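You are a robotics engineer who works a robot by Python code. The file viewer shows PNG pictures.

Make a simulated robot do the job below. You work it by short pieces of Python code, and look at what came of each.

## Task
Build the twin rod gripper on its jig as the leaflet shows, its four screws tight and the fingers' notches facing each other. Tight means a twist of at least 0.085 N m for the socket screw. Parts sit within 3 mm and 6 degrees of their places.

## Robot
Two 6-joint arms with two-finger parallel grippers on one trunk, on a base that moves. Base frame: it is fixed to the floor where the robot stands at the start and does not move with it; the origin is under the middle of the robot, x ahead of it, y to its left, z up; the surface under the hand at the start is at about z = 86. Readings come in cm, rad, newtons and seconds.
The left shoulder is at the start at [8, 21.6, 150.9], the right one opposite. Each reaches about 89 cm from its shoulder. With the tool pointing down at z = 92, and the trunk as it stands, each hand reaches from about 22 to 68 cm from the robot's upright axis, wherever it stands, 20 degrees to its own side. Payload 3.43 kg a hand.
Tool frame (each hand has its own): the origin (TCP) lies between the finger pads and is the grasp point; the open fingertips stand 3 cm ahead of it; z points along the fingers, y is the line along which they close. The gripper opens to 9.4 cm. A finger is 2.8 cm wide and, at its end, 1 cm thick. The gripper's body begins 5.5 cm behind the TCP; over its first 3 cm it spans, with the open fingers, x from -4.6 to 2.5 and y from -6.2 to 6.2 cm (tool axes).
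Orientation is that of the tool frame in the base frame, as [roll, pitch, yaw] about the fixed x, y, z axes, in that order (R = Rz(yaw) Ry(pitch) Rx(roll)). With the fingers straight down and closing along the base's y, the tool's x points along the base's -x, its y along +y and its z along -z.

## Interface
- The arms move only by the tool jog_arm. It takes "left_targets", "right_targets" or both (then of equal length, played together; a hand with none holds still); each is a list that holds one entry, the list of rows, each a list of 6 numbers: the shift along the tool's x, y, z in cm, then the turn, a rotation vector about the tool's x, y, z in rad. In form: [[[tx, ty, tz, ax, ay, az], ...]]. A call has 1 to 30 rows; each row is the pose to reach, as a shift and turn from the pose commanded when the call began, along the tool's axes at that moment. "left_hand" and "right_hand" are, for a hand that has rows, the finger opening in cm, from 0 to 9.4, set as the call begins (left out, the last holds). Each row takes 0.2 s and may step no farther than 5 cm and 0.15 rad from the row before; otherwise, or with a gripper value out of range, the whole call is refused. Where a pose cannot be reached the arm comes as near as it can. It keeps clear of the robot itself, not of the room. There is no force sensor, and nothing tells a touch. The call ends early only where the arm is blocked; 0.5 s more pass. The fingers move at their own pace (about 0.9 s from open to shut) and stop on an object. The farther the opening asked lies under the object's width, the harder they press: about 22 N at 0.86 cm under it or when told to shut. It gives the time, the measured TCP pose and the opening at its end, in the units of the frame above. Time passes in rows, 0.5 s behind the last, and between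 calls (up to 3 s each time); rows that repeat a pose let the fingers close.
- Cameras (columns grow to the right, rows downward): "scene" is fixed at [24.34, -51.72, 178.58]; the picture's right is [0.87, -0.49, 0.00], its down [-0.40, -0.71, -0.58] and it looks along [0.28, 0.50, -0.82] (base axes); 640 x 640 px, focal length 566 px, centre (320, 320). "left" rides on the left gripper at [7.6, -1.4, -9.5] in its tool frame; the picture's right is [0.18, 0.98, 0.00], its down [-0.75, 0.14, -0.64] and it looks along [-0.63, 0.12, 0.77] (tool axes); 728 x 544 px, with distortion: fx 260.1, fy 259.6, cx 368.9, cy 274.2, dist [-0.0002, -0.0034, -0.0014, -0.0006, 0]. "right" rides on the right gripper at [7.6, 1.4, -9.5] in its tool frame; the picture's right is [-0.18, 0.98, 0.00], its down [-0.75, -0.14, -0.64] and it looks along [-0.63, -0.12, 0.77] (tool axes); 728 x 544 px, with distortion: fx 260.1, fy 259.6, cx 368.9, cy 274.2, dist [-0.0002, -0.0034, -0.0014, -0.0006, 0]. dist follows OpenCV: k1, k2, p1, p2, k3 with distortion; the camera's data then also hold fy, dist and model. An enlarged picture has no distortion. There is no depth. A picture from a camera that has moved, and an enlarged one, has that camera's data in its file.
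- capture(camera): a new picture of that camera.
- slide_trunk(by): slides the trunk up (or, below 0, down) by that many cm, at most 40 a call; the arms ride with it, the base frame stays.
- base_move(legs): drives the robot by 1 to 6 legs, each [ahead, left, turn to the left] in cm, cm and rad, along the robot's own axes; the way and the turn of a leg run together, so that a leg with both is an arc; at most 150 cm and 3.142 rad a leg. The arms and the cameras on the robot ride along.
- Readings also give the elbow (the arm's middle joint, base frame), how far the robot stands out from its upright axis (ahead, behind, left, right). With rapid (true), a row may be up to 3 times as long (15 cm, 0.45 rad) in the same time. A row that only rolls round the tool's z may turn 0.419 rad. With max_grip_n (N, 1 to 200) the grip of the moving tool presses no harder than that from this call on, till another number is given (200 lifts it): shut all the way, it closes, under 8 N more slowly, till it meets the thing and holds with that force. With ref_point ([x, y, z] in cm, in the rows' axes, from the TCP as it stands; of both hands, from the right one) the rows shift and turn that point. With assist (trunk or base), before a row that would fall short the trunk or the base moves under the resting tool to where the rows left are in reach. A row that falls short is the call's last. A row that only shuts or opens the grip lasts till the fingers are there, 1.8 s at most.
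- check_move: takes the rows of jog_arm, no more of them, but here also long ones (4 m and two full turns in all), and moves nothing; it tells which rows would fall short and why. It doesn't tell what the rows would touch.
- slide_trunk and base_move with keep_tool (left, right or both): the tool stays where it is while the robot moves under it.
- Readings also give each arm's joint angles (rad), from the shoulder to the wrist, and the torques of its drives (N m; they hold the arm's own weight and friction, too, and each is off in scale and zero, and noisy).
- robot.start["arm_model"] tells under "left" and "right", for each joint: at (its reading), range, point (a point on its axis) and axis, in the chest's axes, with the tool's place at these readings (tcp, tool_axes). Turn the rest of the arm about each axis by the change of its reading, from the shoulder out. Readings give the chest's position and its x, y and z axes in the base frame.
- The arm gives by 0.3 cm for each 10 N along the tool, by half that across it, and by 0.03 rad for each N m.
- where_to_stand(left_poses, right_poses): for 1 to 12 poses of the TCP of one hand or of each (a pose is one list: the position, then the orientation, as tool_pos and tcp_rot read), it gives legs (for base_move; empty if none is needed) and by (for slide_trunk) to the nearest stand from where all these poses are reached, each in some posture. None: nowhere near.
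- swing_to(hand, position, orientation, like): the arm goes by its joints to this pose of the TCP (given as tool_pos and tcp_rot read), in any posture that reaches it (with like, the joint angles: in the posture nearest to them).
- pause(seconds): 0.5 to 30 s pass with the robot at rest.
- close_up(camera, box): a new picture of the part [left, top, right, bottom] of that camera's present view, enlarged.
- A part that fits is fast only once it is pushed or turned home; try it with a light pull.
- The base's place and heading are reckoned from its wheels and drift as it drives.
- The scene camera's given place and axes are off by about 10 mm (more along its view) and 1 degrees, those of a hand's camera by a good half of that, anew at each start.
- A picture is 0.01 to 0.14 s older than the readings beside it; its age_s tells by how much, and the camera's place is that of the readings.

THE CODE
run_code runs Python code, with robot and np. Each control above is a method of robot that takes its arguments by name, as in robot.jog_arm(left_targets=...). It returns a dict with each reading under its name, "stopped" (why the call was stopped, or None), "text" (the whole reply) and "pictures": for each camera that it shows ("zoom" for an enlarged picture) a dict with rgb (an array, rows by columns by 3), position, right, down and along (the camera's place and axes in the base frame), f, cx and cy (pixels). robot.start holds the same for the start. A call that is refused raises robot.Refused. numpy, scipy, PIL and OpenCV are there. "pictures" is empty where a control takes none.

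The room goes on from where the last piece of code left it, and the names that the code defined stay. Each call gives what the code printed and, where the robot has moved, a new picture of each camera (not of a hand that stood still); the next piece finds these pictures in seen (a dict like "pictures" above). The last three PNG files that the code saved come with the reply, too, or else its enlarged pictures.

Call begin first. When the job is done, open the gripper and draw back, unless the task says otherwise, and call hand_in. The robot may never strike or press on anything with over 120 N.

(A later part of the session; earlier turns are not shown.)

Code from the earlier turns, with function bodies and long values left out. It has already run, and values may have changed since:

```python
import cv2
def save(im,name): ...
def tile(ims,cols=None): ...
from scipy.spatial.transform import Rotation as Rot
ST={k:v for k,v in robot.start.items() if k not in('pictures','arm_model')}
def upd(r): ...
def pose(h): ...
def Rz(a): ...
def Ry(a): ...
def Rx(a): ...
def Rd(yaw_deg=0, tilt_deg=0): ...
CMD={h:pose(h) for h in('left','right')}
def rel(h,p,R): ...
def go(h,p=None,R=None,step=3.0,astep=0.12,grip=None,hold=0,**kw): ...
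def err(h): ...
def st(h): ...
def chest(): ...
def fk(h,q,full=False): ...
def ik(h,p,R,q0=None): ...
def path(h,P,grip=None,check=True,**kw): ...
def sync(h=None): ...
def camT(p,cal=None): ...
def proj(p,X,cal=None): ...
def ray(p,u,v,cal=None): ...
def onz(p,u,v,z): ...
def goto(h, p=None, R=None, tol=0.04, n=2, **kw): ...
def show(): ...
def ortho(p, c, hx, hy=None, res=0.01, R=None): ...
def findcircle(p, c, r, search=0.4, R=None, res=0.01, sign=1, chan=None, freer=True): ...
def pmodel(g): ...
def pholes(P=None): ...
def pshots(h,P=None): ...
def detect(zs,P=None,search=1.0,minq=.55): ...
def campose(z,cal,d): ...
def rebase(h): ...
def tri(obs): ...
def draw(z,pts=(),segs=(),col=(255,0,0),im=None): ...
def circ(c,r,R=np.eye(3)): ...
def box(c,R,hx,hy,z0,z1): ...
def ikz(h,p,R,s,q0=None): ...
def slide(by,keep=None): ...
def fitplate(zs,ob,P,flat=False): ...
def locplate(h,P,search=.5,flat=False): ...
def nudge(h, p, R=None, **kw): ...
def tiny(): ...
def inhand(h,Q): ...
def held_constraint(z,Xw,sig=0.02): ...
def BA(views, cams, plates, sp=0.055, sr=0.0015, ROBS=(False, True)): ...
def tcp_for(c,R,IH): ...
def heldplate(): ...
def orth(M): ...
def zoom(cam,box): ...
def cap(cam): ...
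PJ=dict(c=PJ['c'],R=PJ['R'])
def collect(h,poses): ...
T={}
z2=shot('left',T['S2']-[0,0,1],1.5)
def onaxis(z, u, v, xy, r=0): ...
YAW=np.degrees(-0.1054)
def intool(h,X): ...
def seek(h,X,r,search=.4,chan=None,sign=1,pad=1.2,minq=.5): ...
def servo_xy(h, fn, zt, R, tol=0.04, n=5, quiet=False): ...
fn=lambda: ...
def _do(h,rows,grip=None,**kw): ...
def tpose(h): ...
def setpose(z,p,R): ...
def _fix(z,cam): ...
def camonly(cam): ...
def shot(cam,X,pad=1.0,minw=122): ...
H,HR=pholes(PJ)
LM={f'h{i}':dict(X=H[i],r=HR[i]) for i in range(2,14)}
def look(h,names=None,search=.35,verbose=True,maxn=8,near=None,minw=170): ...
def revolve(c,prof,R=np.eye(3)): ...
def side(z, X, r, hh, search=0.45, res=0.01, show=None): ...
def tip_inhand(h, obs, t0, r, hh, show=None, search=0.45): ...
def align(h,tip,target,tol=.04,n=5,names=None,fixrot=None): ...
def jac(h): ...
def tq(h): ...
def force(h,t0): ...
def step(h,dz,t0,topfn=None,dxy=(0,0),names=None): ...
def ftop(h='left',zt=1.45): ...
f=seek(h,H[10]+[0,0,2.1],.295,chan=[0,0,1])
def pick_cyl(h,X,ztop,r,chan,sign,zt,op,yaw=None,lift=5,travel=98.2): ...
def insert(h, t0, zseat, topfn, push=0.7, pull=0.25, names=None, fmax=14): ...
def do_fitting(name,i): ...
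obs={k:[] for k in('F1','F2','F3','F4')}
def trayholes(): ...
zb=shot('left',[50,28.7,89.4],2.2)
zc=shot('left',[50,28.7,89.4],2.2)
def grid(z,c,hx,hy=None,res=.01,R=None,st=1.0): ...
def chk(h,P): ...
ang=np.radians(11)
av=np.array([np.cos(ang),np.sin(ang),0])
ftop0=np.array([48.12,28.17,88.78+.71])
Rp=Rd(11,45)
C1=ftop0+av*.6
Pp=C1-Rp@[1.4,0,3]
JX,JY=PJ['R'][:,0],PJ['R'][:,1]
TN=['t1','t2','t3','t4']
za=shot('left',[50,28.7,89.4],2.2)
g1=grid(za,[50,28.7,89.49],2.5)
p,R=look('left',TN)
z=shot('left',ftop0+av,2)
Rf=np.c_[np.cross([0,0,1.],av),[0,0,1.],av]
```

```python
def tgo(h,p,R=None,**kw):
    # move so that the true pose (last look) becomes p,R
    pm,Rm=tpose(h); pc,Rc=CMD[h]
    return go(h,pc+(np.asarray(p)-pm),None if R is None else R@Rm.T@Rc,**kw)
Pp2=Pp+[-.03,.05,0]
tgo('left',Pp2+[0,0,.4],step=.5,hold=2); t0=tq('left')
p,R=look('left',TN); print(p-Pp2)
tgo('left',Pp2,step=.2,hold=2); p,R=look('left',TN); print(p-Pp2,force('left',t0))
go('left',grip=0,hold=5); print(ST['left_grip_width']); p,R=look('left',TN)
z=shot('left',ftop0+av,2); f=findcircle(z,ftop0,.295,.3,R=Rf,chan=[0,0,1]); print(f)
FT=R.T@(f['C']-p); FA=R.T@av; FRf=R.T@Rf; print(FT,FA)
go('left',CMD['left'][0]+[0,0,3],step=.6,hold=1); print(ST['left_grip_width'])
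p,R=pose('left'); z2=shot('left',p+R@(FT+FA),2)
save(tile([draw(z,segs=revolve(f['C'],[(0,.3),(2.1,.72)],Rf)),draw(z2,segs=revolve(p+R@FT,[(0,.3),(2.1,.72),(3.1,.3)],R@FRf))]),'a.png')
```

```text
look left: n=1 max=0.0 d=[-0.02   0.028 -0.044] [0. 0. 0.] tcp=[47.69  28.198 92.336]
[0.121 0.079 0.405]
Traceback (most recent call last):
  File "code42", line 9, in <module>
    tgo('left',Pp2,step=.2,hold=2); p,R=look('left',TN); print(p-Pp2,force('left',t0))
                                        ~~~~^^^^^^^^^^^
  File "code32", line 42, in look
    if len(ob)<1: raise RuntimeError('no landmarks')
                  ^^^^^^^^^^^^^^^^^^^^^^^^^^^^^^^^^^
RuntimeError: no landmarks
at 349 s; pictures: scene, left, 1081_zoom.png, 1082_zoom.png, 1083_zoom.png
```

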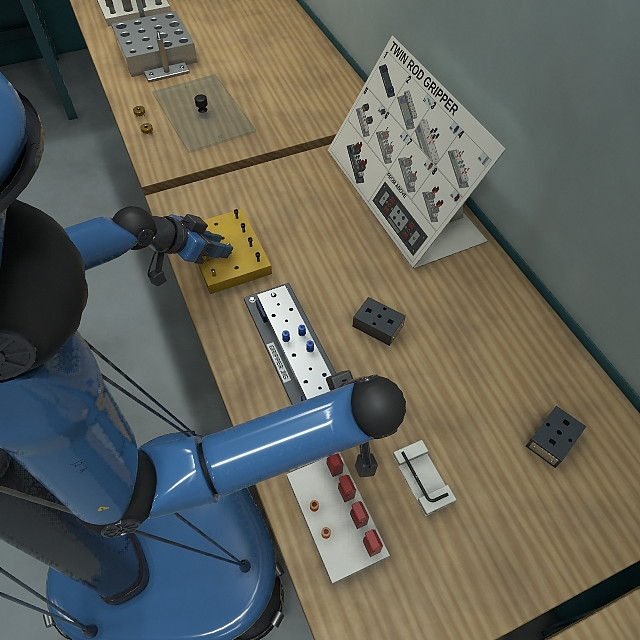

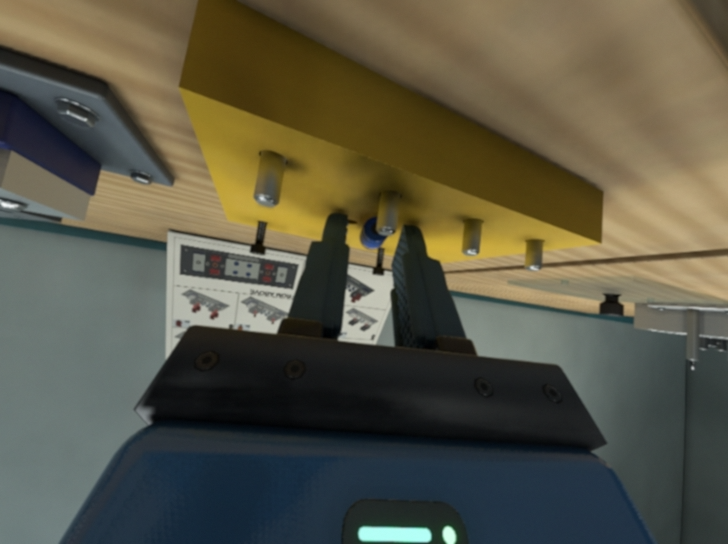

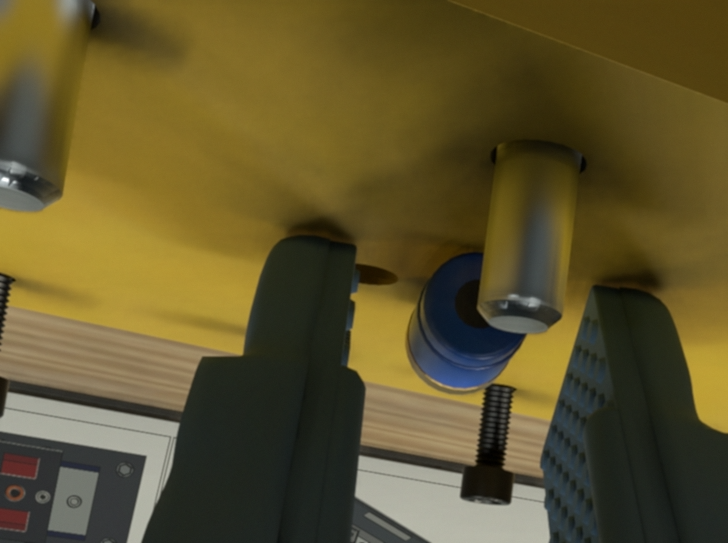

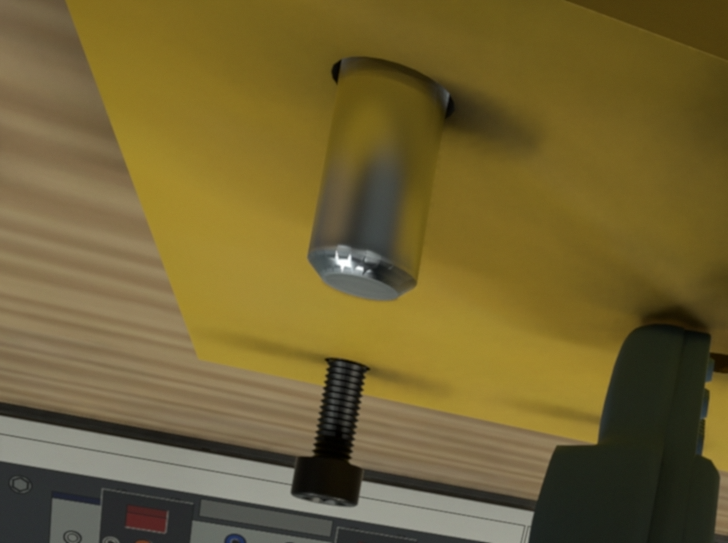

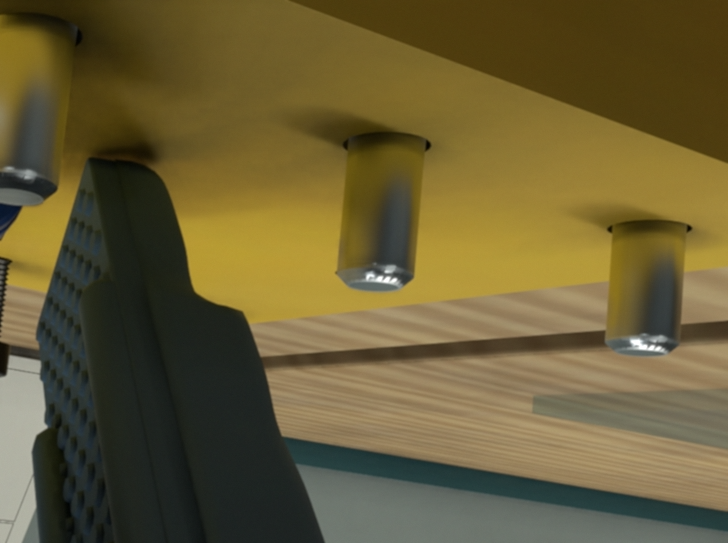

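```python
print(force('left',t0),pose('left')[0]-Pp2)
go('left',CMD['left'][0]+[0,0,-.08],hold=2); print(force('left',t0),pose('left')[0]-Pp2)
go('left',grip=0,hold=6); print(ST['left_grip_width'],force('left',t0)); p,R=pose('left')
FT=R.T@(ftop0+[-.03,.05,0]-p); FT[1]=0; FA=R.T@av; FRf=R.T@Rf
go('left',CMD['left'][0]+[0,0,3],step=.6,hold=2); print(ST['left_grip_width'])
p,R=pose('left'); z2=shot('left',p+R@(FT+FA),2)
f=findcircle(z2,p+R@FT,.295,.3,R=R@FRf,chan=[0,0,1]); print(FT,R.T@(f['C']-p),f['q'],f['r']); FT=R.T@(f['C']-p)
zr=shot('right',p+R@(FT+1.5*FA),1.5)
segs=revolve(p+R@FT,[(0,.3),(2.1,.72),(3.1,.3)],R@FRf)
save(tile([draw(z2,segs=segs),draw(zr,segs=segs)]),'a.png')
```

```text
[-2.265 -0.347  2.662] [-0.088 -0.059  0.069]
[-1.926 -0.163  4.363] [-0.088 -0.059  0.059]
1.3 [-4.333 -2.925  7.094]
1.3
[1.33  0.    2.107] [ 1.323 -0.011  2.101] 0.8156428141290575 0.2897376261748774
at 353 s; pictures: scene, left, a.png
```

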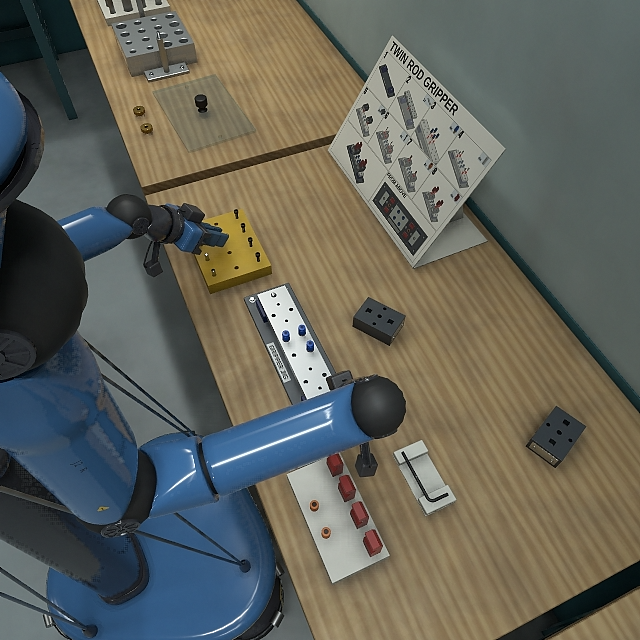

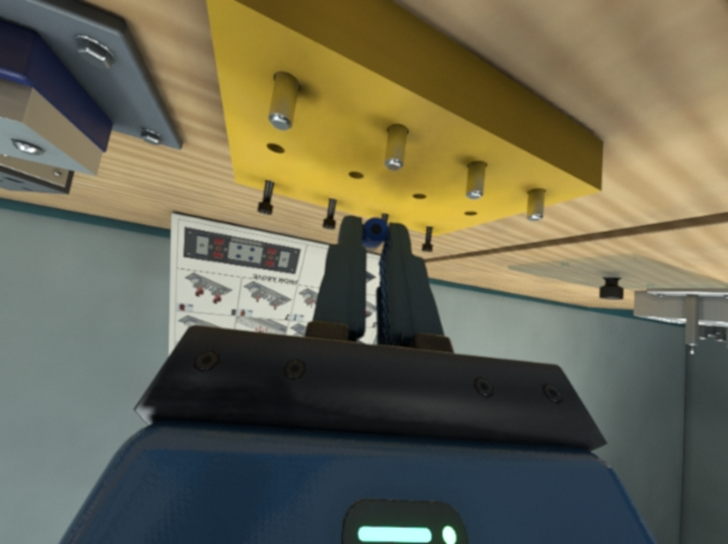

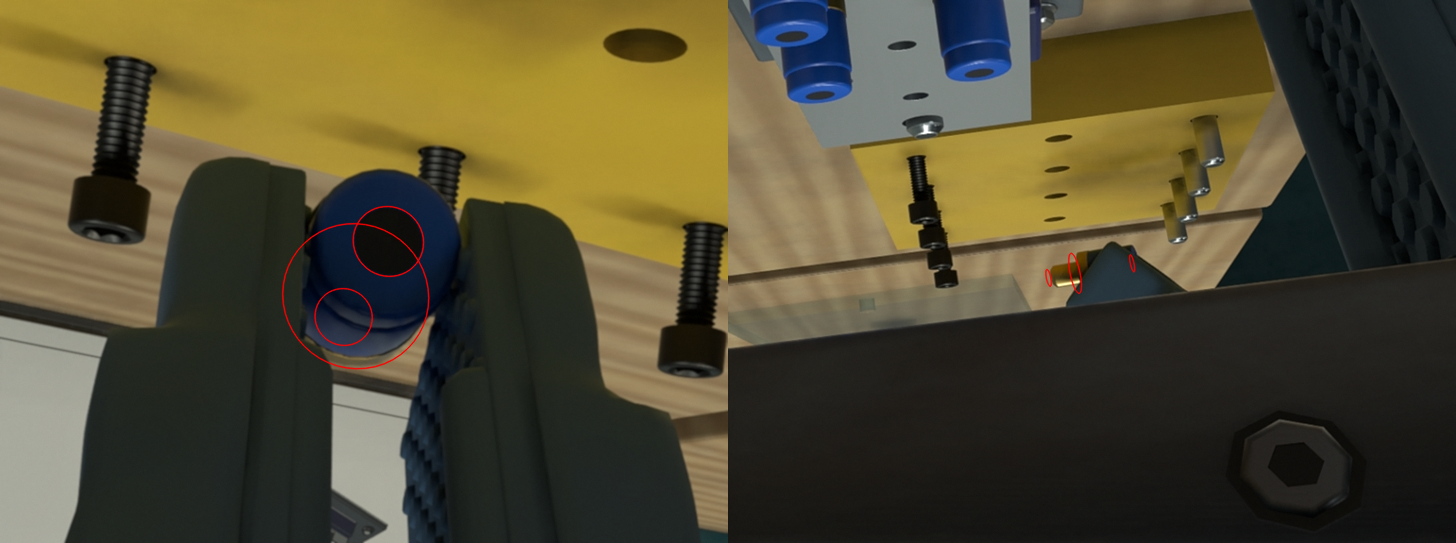

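```python
def goref(h,t,X,R,step=2,astep=.1,hold=0,grip=None,**kw):
    pc,Rc=CMD[h]; X0=pc+Rc@t; X=np.asarray(X,float); rv=Rot.from_matrix(Rc.T@R).as_rotvec()
    n=int(max(1,np.ceil(np.linalg.norm(X-X0)/step),np.ceil(np.linalg.norm(rv)/astep))); P=[]
    for k in range(1,n+1):
        Rk=Rc@Rot.from_rotvec(rv*k/n).as_matrix(); P.append((X0+(X-X0)*k/n-Rk@t,Rk))
    return path(h,P+[P[-1]]*hold,grip,**kw)
tipt=FT+3.1*FA; dest=LM['t3']['X']
goref('left',tipt,[52,30,93.5],Rd(11,0)); goref('left',tipt,dest+[0,0,4],Rd(125,0)); goref('left',tipt,dest+[0,0,2.0],Rd(125,-45),hold=2)
st('left'); p,R=look('left',TN); print(R@FA,p+R@tipt-dest)
z2=shot('left',p+R@(FT+FA),2); zr=shot('right',p+R@(FT+2.5*FA),1.5)
segs=revolve(p+R@FT,[(0,.3),(2.1,.72),(3.1,.3)],R@FRf)+[circ(dest,.45)]
save(tile([draw(z2,segs=segs),draw(zr,segs=segs)]),'a.png')
```

```text
left pos [49.42 33.73 94.54] err [0.1   0.034 0.109] [ 0.003 -0.001  0.   ] grip 1.29 q [0.831, -0.079, 0.0, 1.597, 0.768, -1.686, 1.374] tq [-1.13, 8.69, 0.87, 10.69, 0.85, -0.16, -0.07] t 361.6
  look left: n=2 max=0.6 d=[-0.015 -0.02  -0.041] [0. 0. 0.] tcp=[49.405 33.71  94.499]
[-0.001  0.001 -1.   ] [0.091 0.026 2.065]
at 362 s; pictures: scene, left, a.png
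```

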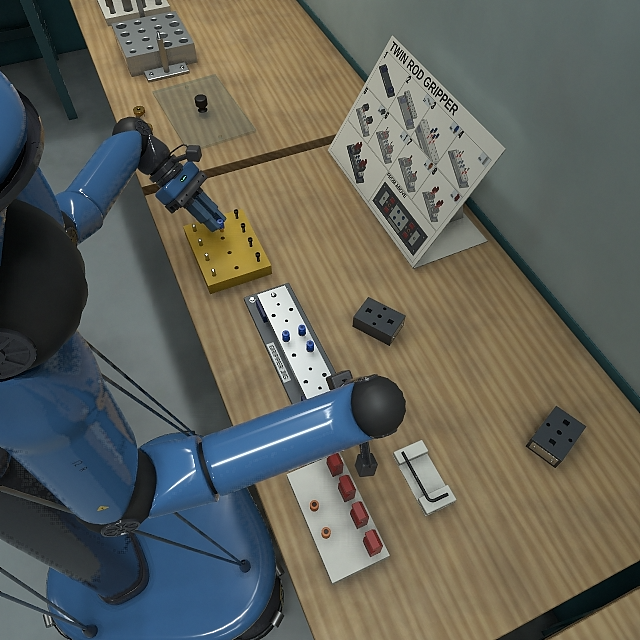

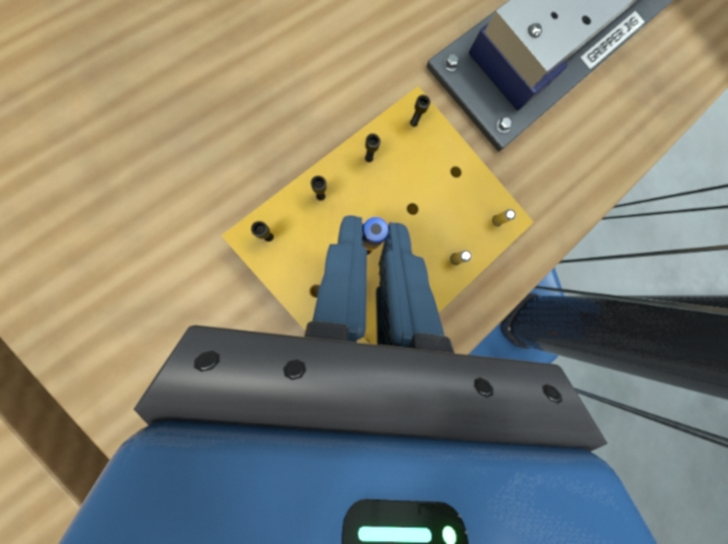

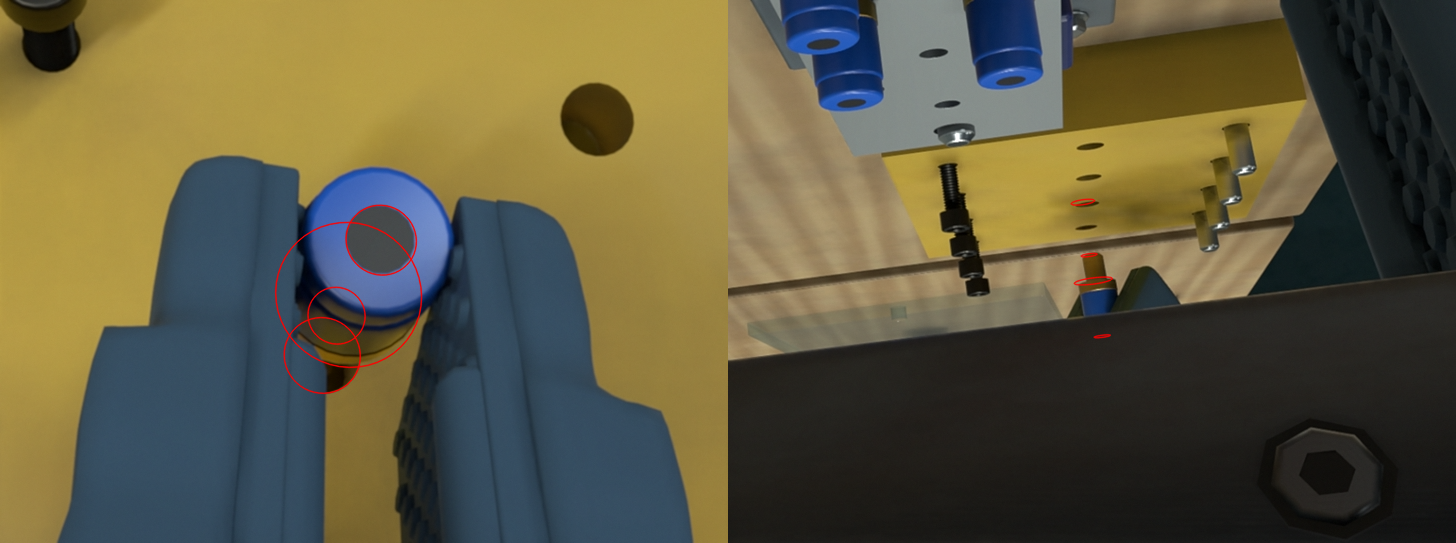

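```python
p,R=tpose('left'); up=np.array([np.cos(np.radians(305)),np.sin(np.radians(305)),0])
a2=R@FA+0.04*up; a2/=np.linalg.norm(a2); FA=R.T@a2; tipt=FT+3.1*FA
Rc=Rot.align_vectors([[0,0,-1]],[a2])[0].as_matrix()@CMD['left'][1]
goref('left',tipt,CMD['left'][0]+CMD['left'][1]@tipt+[0,0,-1.75],Rc,step=.6,hold=2)
align('left',tipt,dest,tol=.05,n=4,names=TN); t0=tq('left')
for i in range(3):
    p,R=step('left',-.22,t0,names=TN); print('   tip',p+R@tipt-dest)
z2=shot('left',p+R@(FT+FA),2); zr=shot('right',p+R@(FT+2.5*FA),1.5)
save(tile([draw(z2,segs=[circ(p+R@FT,.3)]),zr['rgb']]),'a.png')
```

```text
align err [-0.134  0.114] tip z 88.976 n 3
   align err [-0.059  0.039] tip z 89.028 n 3
   align err [ 0.043 -0.061] tip z 89.082 n 3
   align err [0.09 0.04] tip z 89.051 n 3
   align err [-0.053  0.034] tip z 89.013 n 3
   cmd z 92.56 true [49.393 33.652 92.531] F [-0.  -0.4 -0.3]
   tip [ 0.059 -0.017  0.001]
   cmd z 92.34 true [49.366 33.626 92.373] F [-0.7 -0.3  1.2]
   tip [ 0.039 -0.047 -0.154]
   cmd z 92.12 true [49.305 33.622 92.158] F [-0.2 -0.6 -0. ]
   tip [-0.023 -0.044 -0.372]
at 367 s; pictures: scene, left, a.png
```

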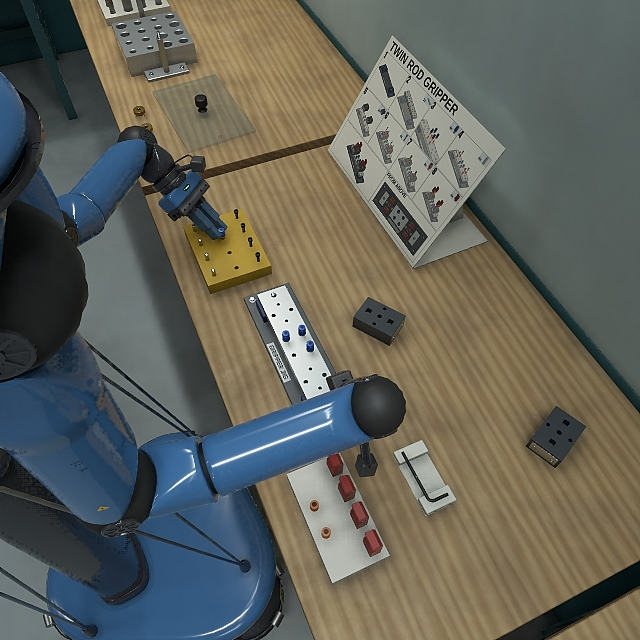

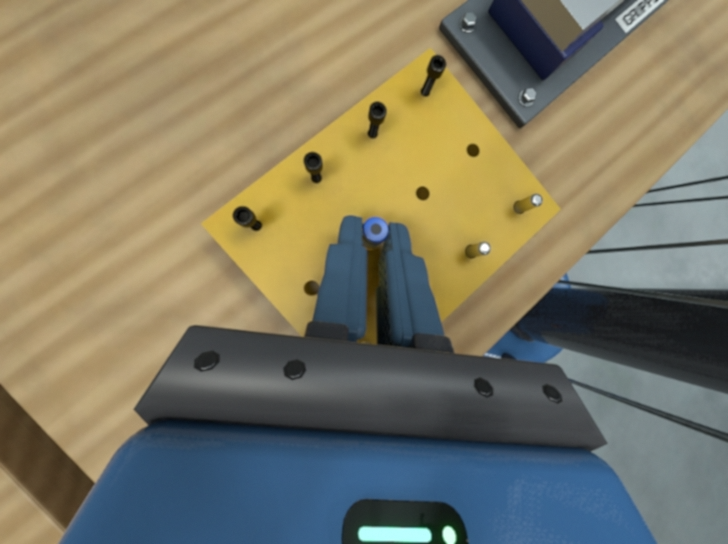

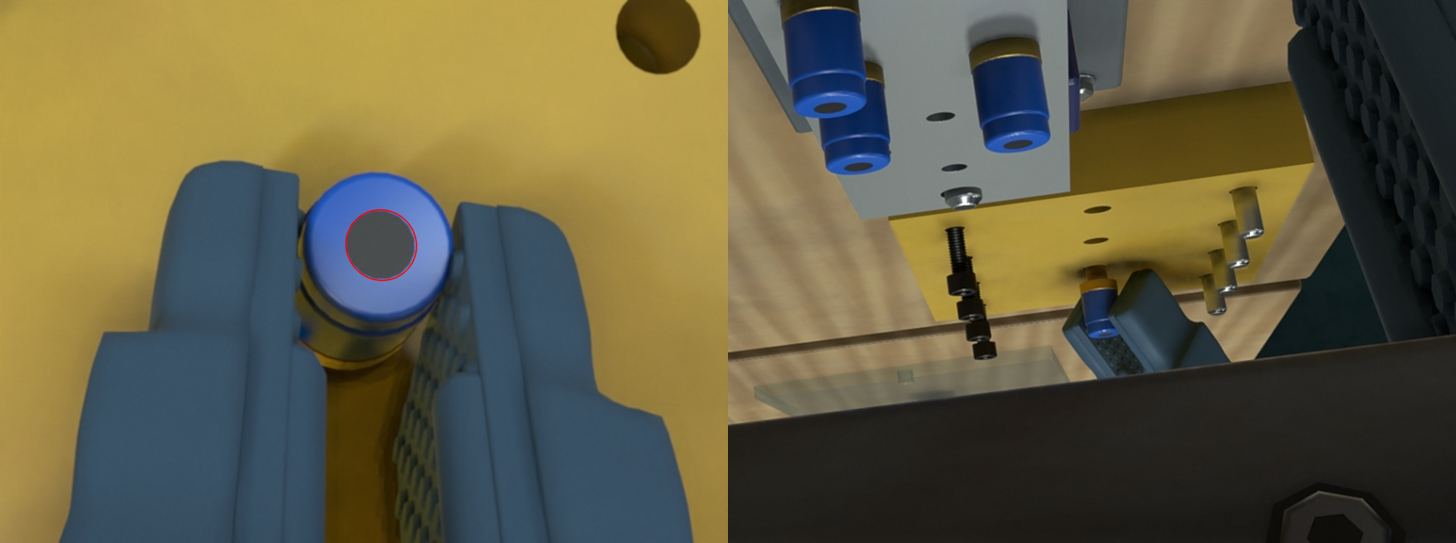

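```python
p,R=step('left',-.15,t0,names=TN); print('   tip',p+R@tipt-dest)
go('left',grip=2.6,hold=5)
go('left',CMD['left'][0]+[0,0,3.5],step=1)
goref('left',np.array([0,0,3.]),dest+[0,0,6.5],Rd(125,0)); go('left',R=Rd(YAW),hold=2)
f=seek('left',dest+[0,0,2.1],.295,chan=[0,0,1]); print(f['C']-dest)
def held(h,w):
    if abs(ST[h+'_grip_width']-w)>.25: raise RuntimeError(f"grip {ST[h+'_grip_width']}")
def do_fitting(name,i):
    h='left'
    top=pick_cyl(h,T[name],90.88,.295,[0,0,1],1,1.35,2.6)
    go(h,np.r_[H[i][:2],98.2],step=1.5); held(h,1.27); go(h,np.r_[H[i][:2],95.9],step=1,hold=2); held(h,1.27)
    look(h); look('right',near=H[i],minw=122,verbose=False); SH=[]
    tip=tip_inhand(h,'right',[top[0],0,top[2]+2.6],.39,.22,SH)
    save(SH[0],'s.png')
    if abs(tip[0]-top[0])>.25: raise RuntimeError('side view disagrees')
    align(h,tip,H[i],tol=.08,n=2)
    go(h,CMD[h][0]+[0,0,-.5],step=.25,hold=1)
    align(h,tip,H[i],tol=.045,n=3); held(h,1.27)
    t0=tq(h); zs=H[i][2]+2.1+top[2]-(tip[0]-top[0])/.7
    insert(h,t0,zs,lambda:ftop(h,top[2]))
    go(h,grip=2.4,hold=3); go(h,CMD[h][0]+[0,0,4],step=1.5,hold=1)
    del LM[f'h{i}']; look(h,verbose=False); f=seek(h,H[i]+[0,0,2.1],.295,chan=[0,0,1]); print('seated top',f['C']-H[i],f['r'])
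    LM[f'f{i}']=dict(X=f['C'],r=.295,chan=[0,0,1])
do_fitting('F3',13)
zr=shot('right',PJ['c']+[0,0,1],3); zl=shot('left',PJ['c']+[0,0,1],3.5)
save(tile([zl['rgb'],zr['rgb']]),'a.png')
```

```text
cmd z 91.97 true [49.358 33.627 91.992] F [-0.5 -2.3 -0.6]
   tip [ 0.025 -0.047 -0.536]
[-0.028  0.089  2.1  ]
  pick err [ 0.06  -0.065] z 92.28
  grip 1.26
  top in tool [-0.059 -0.024  1.4  ]
  look left: n=8 max=1.3 d=[-0.019  0.097  0.139] [0.    0.    0.002] tcp=[49.551 -2.313 95.969]
  side: off -0.034 r 0.425 s 15.0 tip in tool [-0.093  0.     4.   ]
   align err [-0.214 -0.085] tip z 91.969 n 8
   align err [ 0.01 -0.04] tip z 92.003 n 8
   align err [-0.035 -0.023] tip z 91.54 n 8
   cmd z 95.10 true [49.344 -2.345 95.218] F [-0.1 -0.1 -0.4] top [-0.062 -0.026  1.4  ]
   cmd z 94.80 true [49.322 -2.407 94.843] F [ 0.5  0.9 -0.4] top [-0.063 -0.024  1.4  ]
   cmd z 94.50 true [49.338 -2.401 94.599] F [ 0.2  0.  -0.6] top [-0.062 -0.023  1.4  ]
   cmd z 94.20 true [49.376 -2.404 94.282] F [-0.   0.2 -0.2] top [-0.062 -0.023  1.4  ]
   cmd z 94.00 true [49.319 -2.364 94.054] F [ 0.4 -0.2  0.6] top [-0.063 -0.025  1.401]
   cmd z 93.31 true [49.352 -2.374 94.019] F [-0.7  2.9 22. ] top [-0.087 -0.018  1.401]
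   cmd z 94.11 true [49.366 -2.372 94.028] F [-0.5 -0.7 -6.1] top [-0.087 -0.018  1.4  ]
seated top [-0.018  0.011  2.1  ] 0.2900116725997543
at 406 s; pictures: scene, left, s.png, a.png
```

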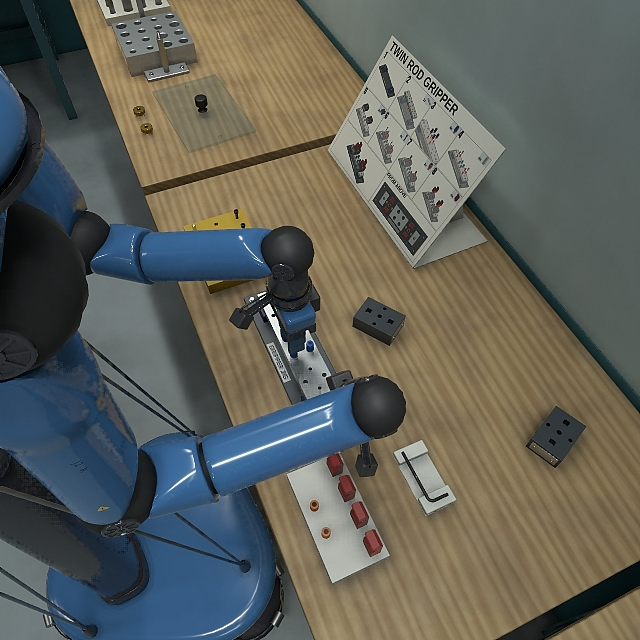

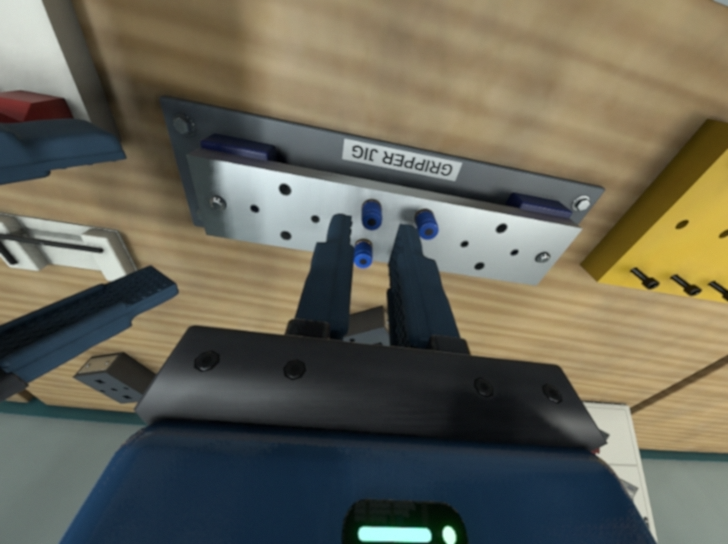

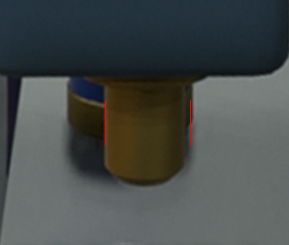

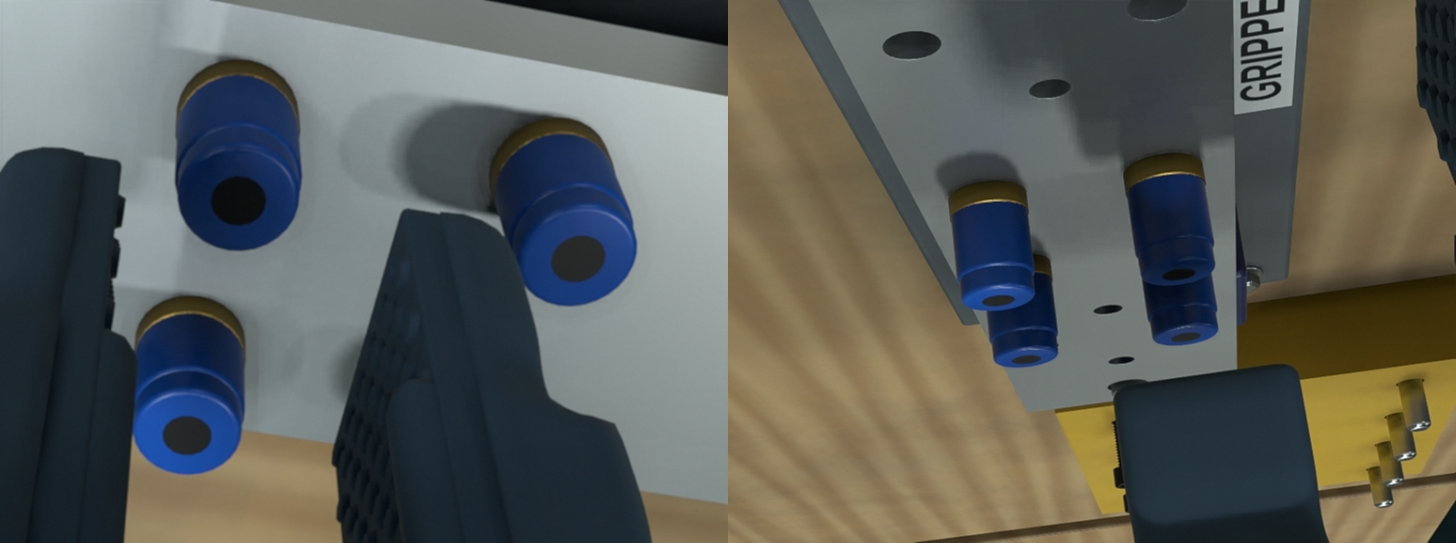

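```python
DW=[LM[f't{i+1}']['X']-4.8*JX for i in range(4)]; SC=[LM[f't{i+1}']['X']+4.8*JX for i in range(4)]
def pick_lm(h,X,ztcp,op,names,w,yaw=None,travel=97.5,zclear=None,lift=2.5):
    R=Rd(YAW if yaw is None else yaw)
    go(h,np.r_[CMD[h][0][:2],max(travel,CMD[h][0][2])])
    go(h,np.r_[X[:2],travel],R,grip=op); go(h,np.r_[X[:2],zclear or ztcp+1.6],step=1.5,hold=2)
    look(h,names,verbose=False); tgo(h,np.r_[X[:2],ztcp],R,step=.8,hold=2)
    for i in range(4):
        p,_=look(h,names,verbose=False); e=np.r_[X[:2],ztcp]-p
        if np.linalg.norm(e[:2])<.06 and abs(e[2])<.1 or i==3: break
        go(h,CMD[h][0]+e*.8,hold=1)
    print('  pick err',e,'n',len(look.ob))
    go(h,grip=0,hold=6); print('  grip',ST[h+'_grip_width']); held(h,w)
    p,R=look(h,names,verbose=False); t=R.T@(np.asarray(X)-p); print('  X in tool',t)
    go(h,CMD[h][0]+[0,0,lift],step=.6); go(h,np.r_[CMD[h][0][:2],travel],step=1.5,hold=1); held(h,w)
    return t
h='left'
top=pick_lm(h,np.r_[DW[0][:2],90.38],92.45,2.2,TN,.7)
go(h,np.r_[H[4][:2],97.5],step=1.5,hold=2); held(h,.7)
look(h); look('right',near=H[4],minw=122); SH=[]
tip=tip_inhand(h,'right',[top[0],0,3.6],.4,.25,SH)
p,R=tpose(h); zl=shot(h,p+R@[0,0,3.5],1.5); zr=shot('right',p+R@[0,0,3.5],1.5)
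save(tile([zl['rgb'],grid(zr,p+R@tip,2.5,R=np.c_[[0,0,1.],-JX,JY],st=.5)]),'a.png')
```

```text
pick err [ 0.001  0.021 -0.033] n 3
  grip 0.71
  X in tool [-0.103 -0.031  2.079]
  look left: n=8 max=1.3 d=[-0.106  0.03   0.015] [0.    0.    0.002] tcp=[53.994  6.88  97.575]
  look right: n=8 max=1.7 d=[-0.001 -0.107  0.07 ] [ 0.001 -0.001  0.003] tcp=[ 49.299 -16.937  97.09 ]
  side: off 0.03 r 0.39 s 17.2 tip in tool [-0.073  0.     3.6  ]
at 418 s; pictures: scene, left, a.png
```

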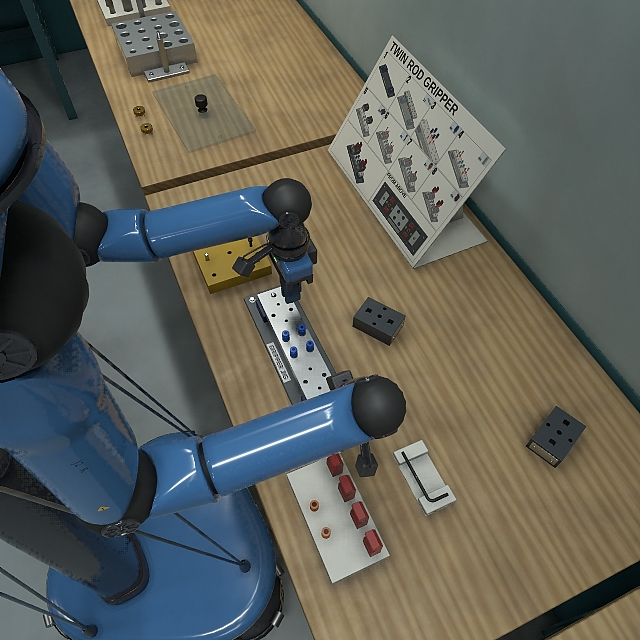

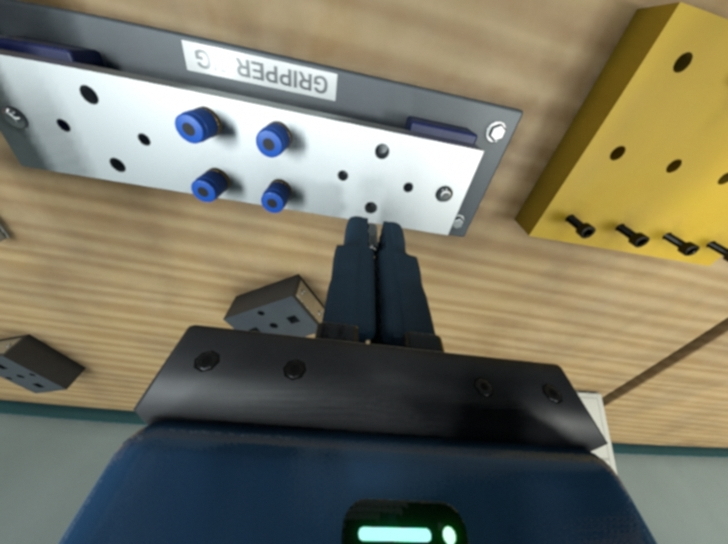

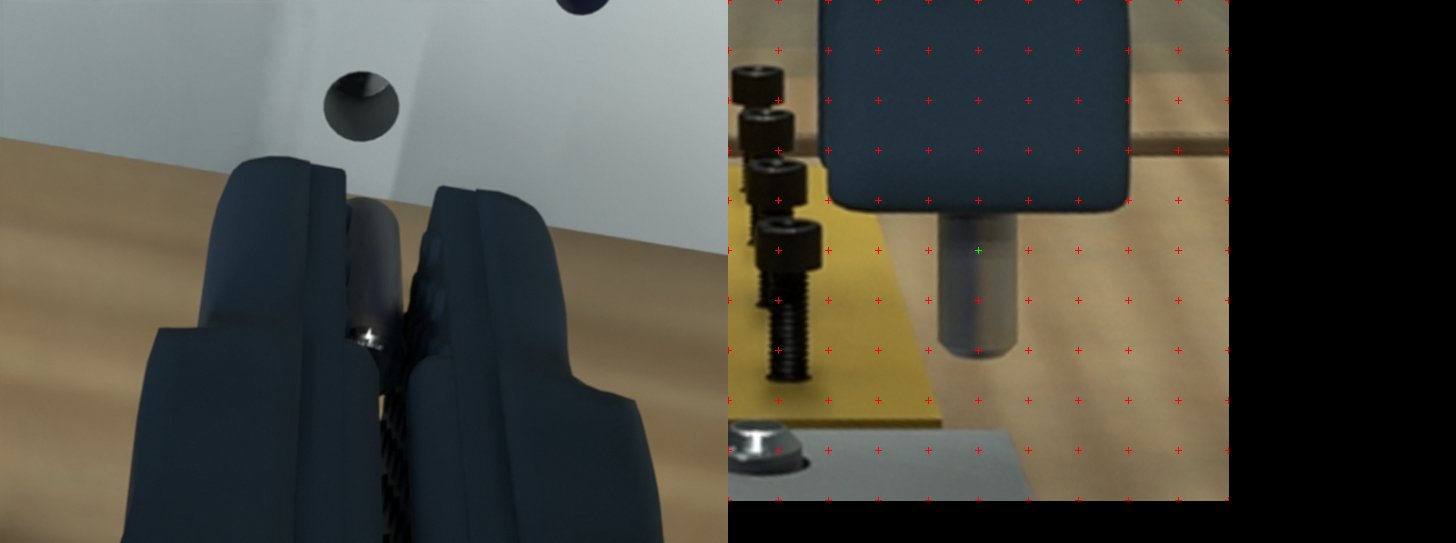

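```python
def press(h,tipz,zsurf,mind,maxd,names=None,push=20,pull=4,topfn=None,dz=.28):
    # tipz: tip's distance below the TCP; go down till the force tells a stop; jam if that is short of depth mind
    t0=tq(h); 
    for i in range(14):
        p,R=step(h,-dz,t0,topfn,names=names); F=force(h,t0)[2]; d=zsurf-(p[2]-tipz)
        if F>9: break
        if d>maxd: raise RuntimeError('too deep: slipped or empty')
    if d<mind: raise RuntimeError(f'jam at depth {d}')
    zc=CMD[h][0][2]+.03*F
    p,R=step(h,zc-.03*push-CMD[h][0][2],t0,topfn,names=names); d=zsurf-(p[2]-tipz); F=force(h,t0)[2]; zc=CMD[h][0][2]+.03*F
    print('  depth',round(d,3))
    if pull: step(h,zc+.03*pull-CMD[h][0][2],t0,topfn,names=names)
    go(h,np.r_[CMD[h][0][:2],zc-.05],hold=1); return d
def approach(h,tip,tipz,X,names=None):
    look(h,names,verbose=False); p,R=tpose(h)
    tgo(h,np.r_[X[:2]-(R@tip)[:2],X[2]+tipz+.8],step=1,hold=1); align(h,tip,X,tol=.08,n=2,names=names)
    go(h,CMD[h][0]+[0,0,X[2]+tipz+.3-tpose(h)[0][2]],step=.25,hold=1); align(h,tip,X,tol=.045,n=3,names=names)
approach(h,tip,4.63,H[4]); held(h,.7)
d=press(h,4.63,H[4][2],.6,1.5)
tiny()
```

```text
align err [ 0.205 -0.035] tip z 92.435 n 8
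   align err [-0.017 -0.034] tip z 92.397 n 8
   align err [-0.065 -0.014] tip z 92.014 n 8
   align err [-0.058 -0.014] tip z 91.991 n 8
   align err [-0.061 -0.013] tip z 91.99 n 8
   align err [ 0.021 -0.064] tip z 91.948 n 8
   cmd z 95.17 true [53.76   6.868 95.34 ] F [ 0.3 -0.1 -0.3]
   cmd z 94.89 true [53.698  6.825 95.154] F [1.2 1.1 4.8]
   cmd z 94.61 true [53.737  6.86  94.658] F [0.5 0.  0.1]
   cmd z 94.33 true [53.763  6.864 94.427] F [ 0.1 -0.2 -0.5]
   cmd z 94.05 true [53.789  6.857 94.212] F [ 0.3 -0.1 -0. ]
   cmd z 93.77 true [53.738  6.843 94.056] F [1.7 1.5 4.1]
   cmd z 93.49 true [53.748  6.84  94.051] F [-0.8  1.5 13. ]
   cmd z 93.28 true [53.777  6.841 93.873] F [-0.   1.2 16.5]
  depth 1.339
   cmd z 93.90 true [53.765  6.896 93.963] F [ 1.5 -0.6  0.6]
at 431 s; pictures: scene, left, t.png
```

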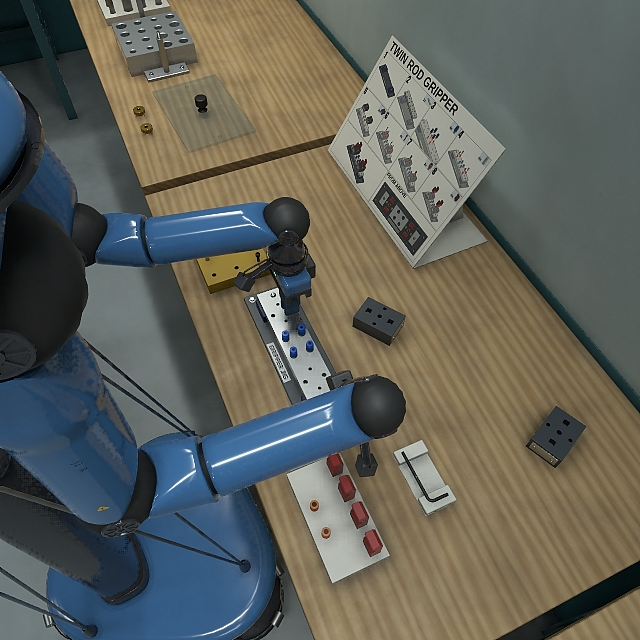

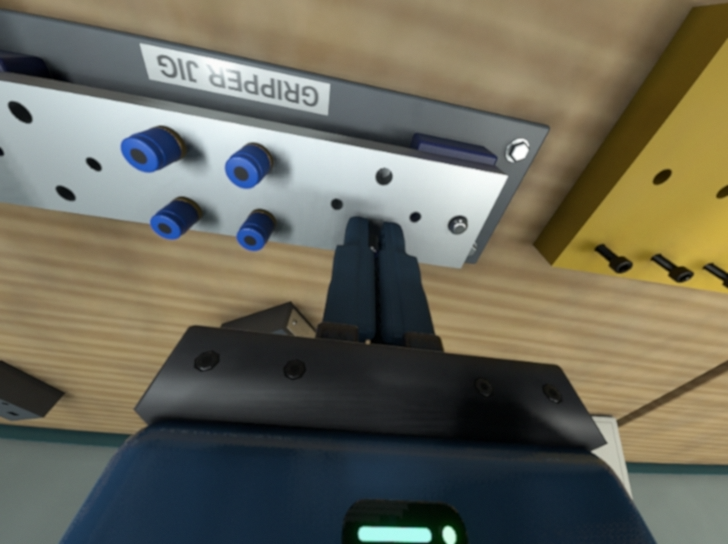

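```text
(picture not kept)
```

```python
t0=tq(h)
zl0=zl
for dz in (.2,.15): step(h,dz,t0)
p,R=tpose(h); zl=shot(h,p+R@[0,0,3.5],1.5)
save(tile([zl0['rgb'],zl['rgb']]),'a.png')
```

```text
cmd z 93.93 true [53.765  6.839 93.982] F [ 0.6  1.2 -2.6]
   cmd z 94.08 true [53.789  6.841 94.226] F [-0.3  0.1 -1.6]
at 433 s; pictures: scene, left, a.png
```

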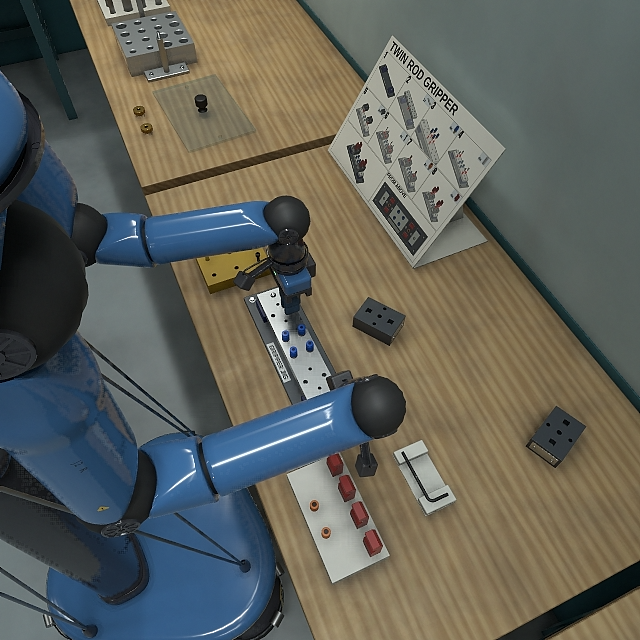

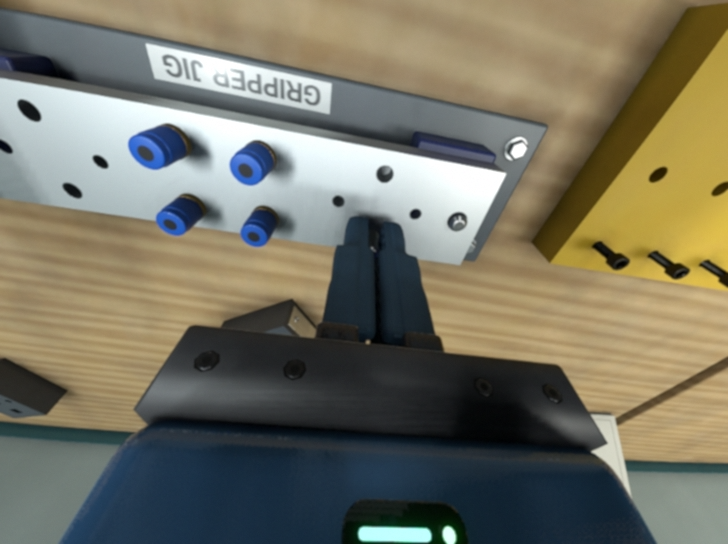

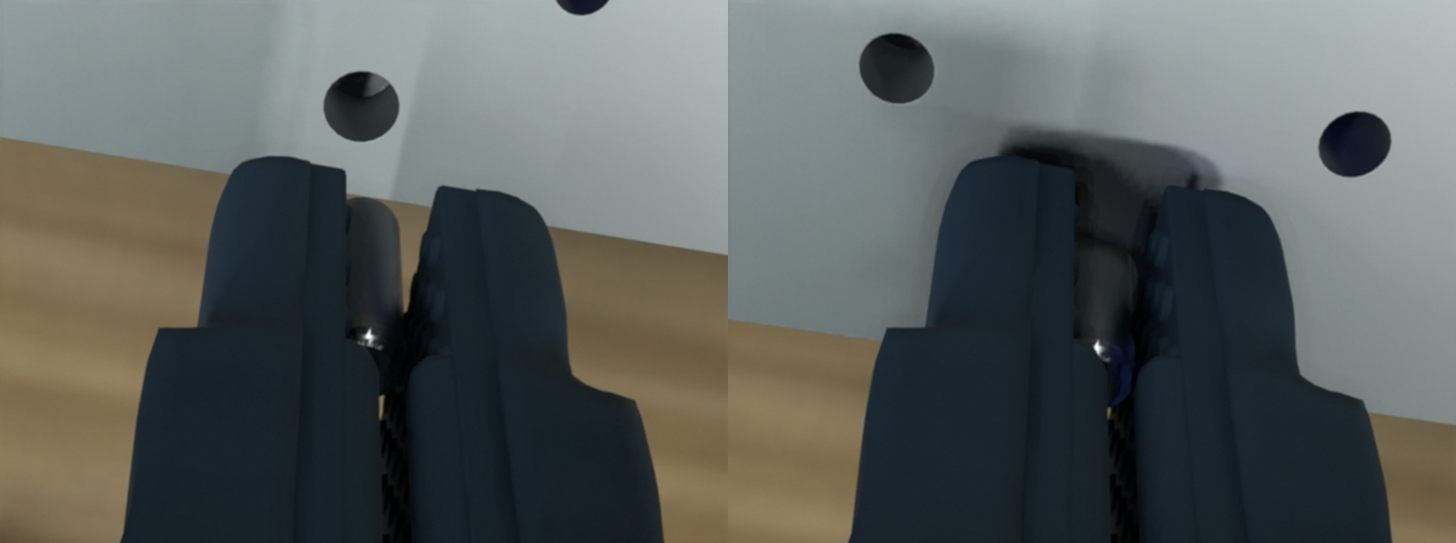

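```python
step(h,-.4,t0); go(h,grip=2.0,hold=4); go(h,CMD[h][0]+[0,0,2.6],step=1,hold=1)
del LM['h4']
look(h); look('right',near=H[4],minw=122,verbose=False)
go(h,np.r_[H[4][:2]+[5.5,0],97],step=1.5,hold=2); look(h)
z=shot(h,[H[4],H[5]],1.0)
for dp in (1.0,1.2,1.4):
    f=findcircle(z,H[5]-[0,0,dp],.425,.15,sign=0); print(dp,f and (f['C']-H[5],f['q'],f['inl']))
im=draw(z,segs=[circ(H[5],.425),circ(H[5]-[0,0,1.2],.425),circ(H[4]+[0,0,1.4],.27)])
zr=shot('right',H[4]+[0,0,1],1.5); g0=grid(zr,H[4],2.5,R=np.c_[[0,0,1.],-JX,JY],st=.5)
save(tile([im,g0]),'a.png')
```

```text
cmd z 93.68 true [53.763  6.864 93.887] F [-0.4  0.1  3.7]
  look left: n=8 max=1.2 d=[-0.067  0.127  0.051] [ 0.002 -0.001 -0.001] tcp=[53.803  6.857 96.371]
  look left: n=7 max=3.4 d=[-0.088  0.058 -0.004] [-0.004 -0.002 -0.002] tcp=[59.532  6.958 96.986]
1.0 (array([-0.092,  0.053, -1.   ]), np.float64(0.5858512195973), np.float64(0.9861111111111112))
1.2 (array([-0.11 ,  0.066, -1.2  ]), np.float64(0.5546567804351584), np.float64(1.0))
1.4 (array([-0.127,  0.078, -1.4  ]), np.float64(0.5587440520504381), np.float64(1.0))
at 438 s; pictures: scene, left, a.png
```

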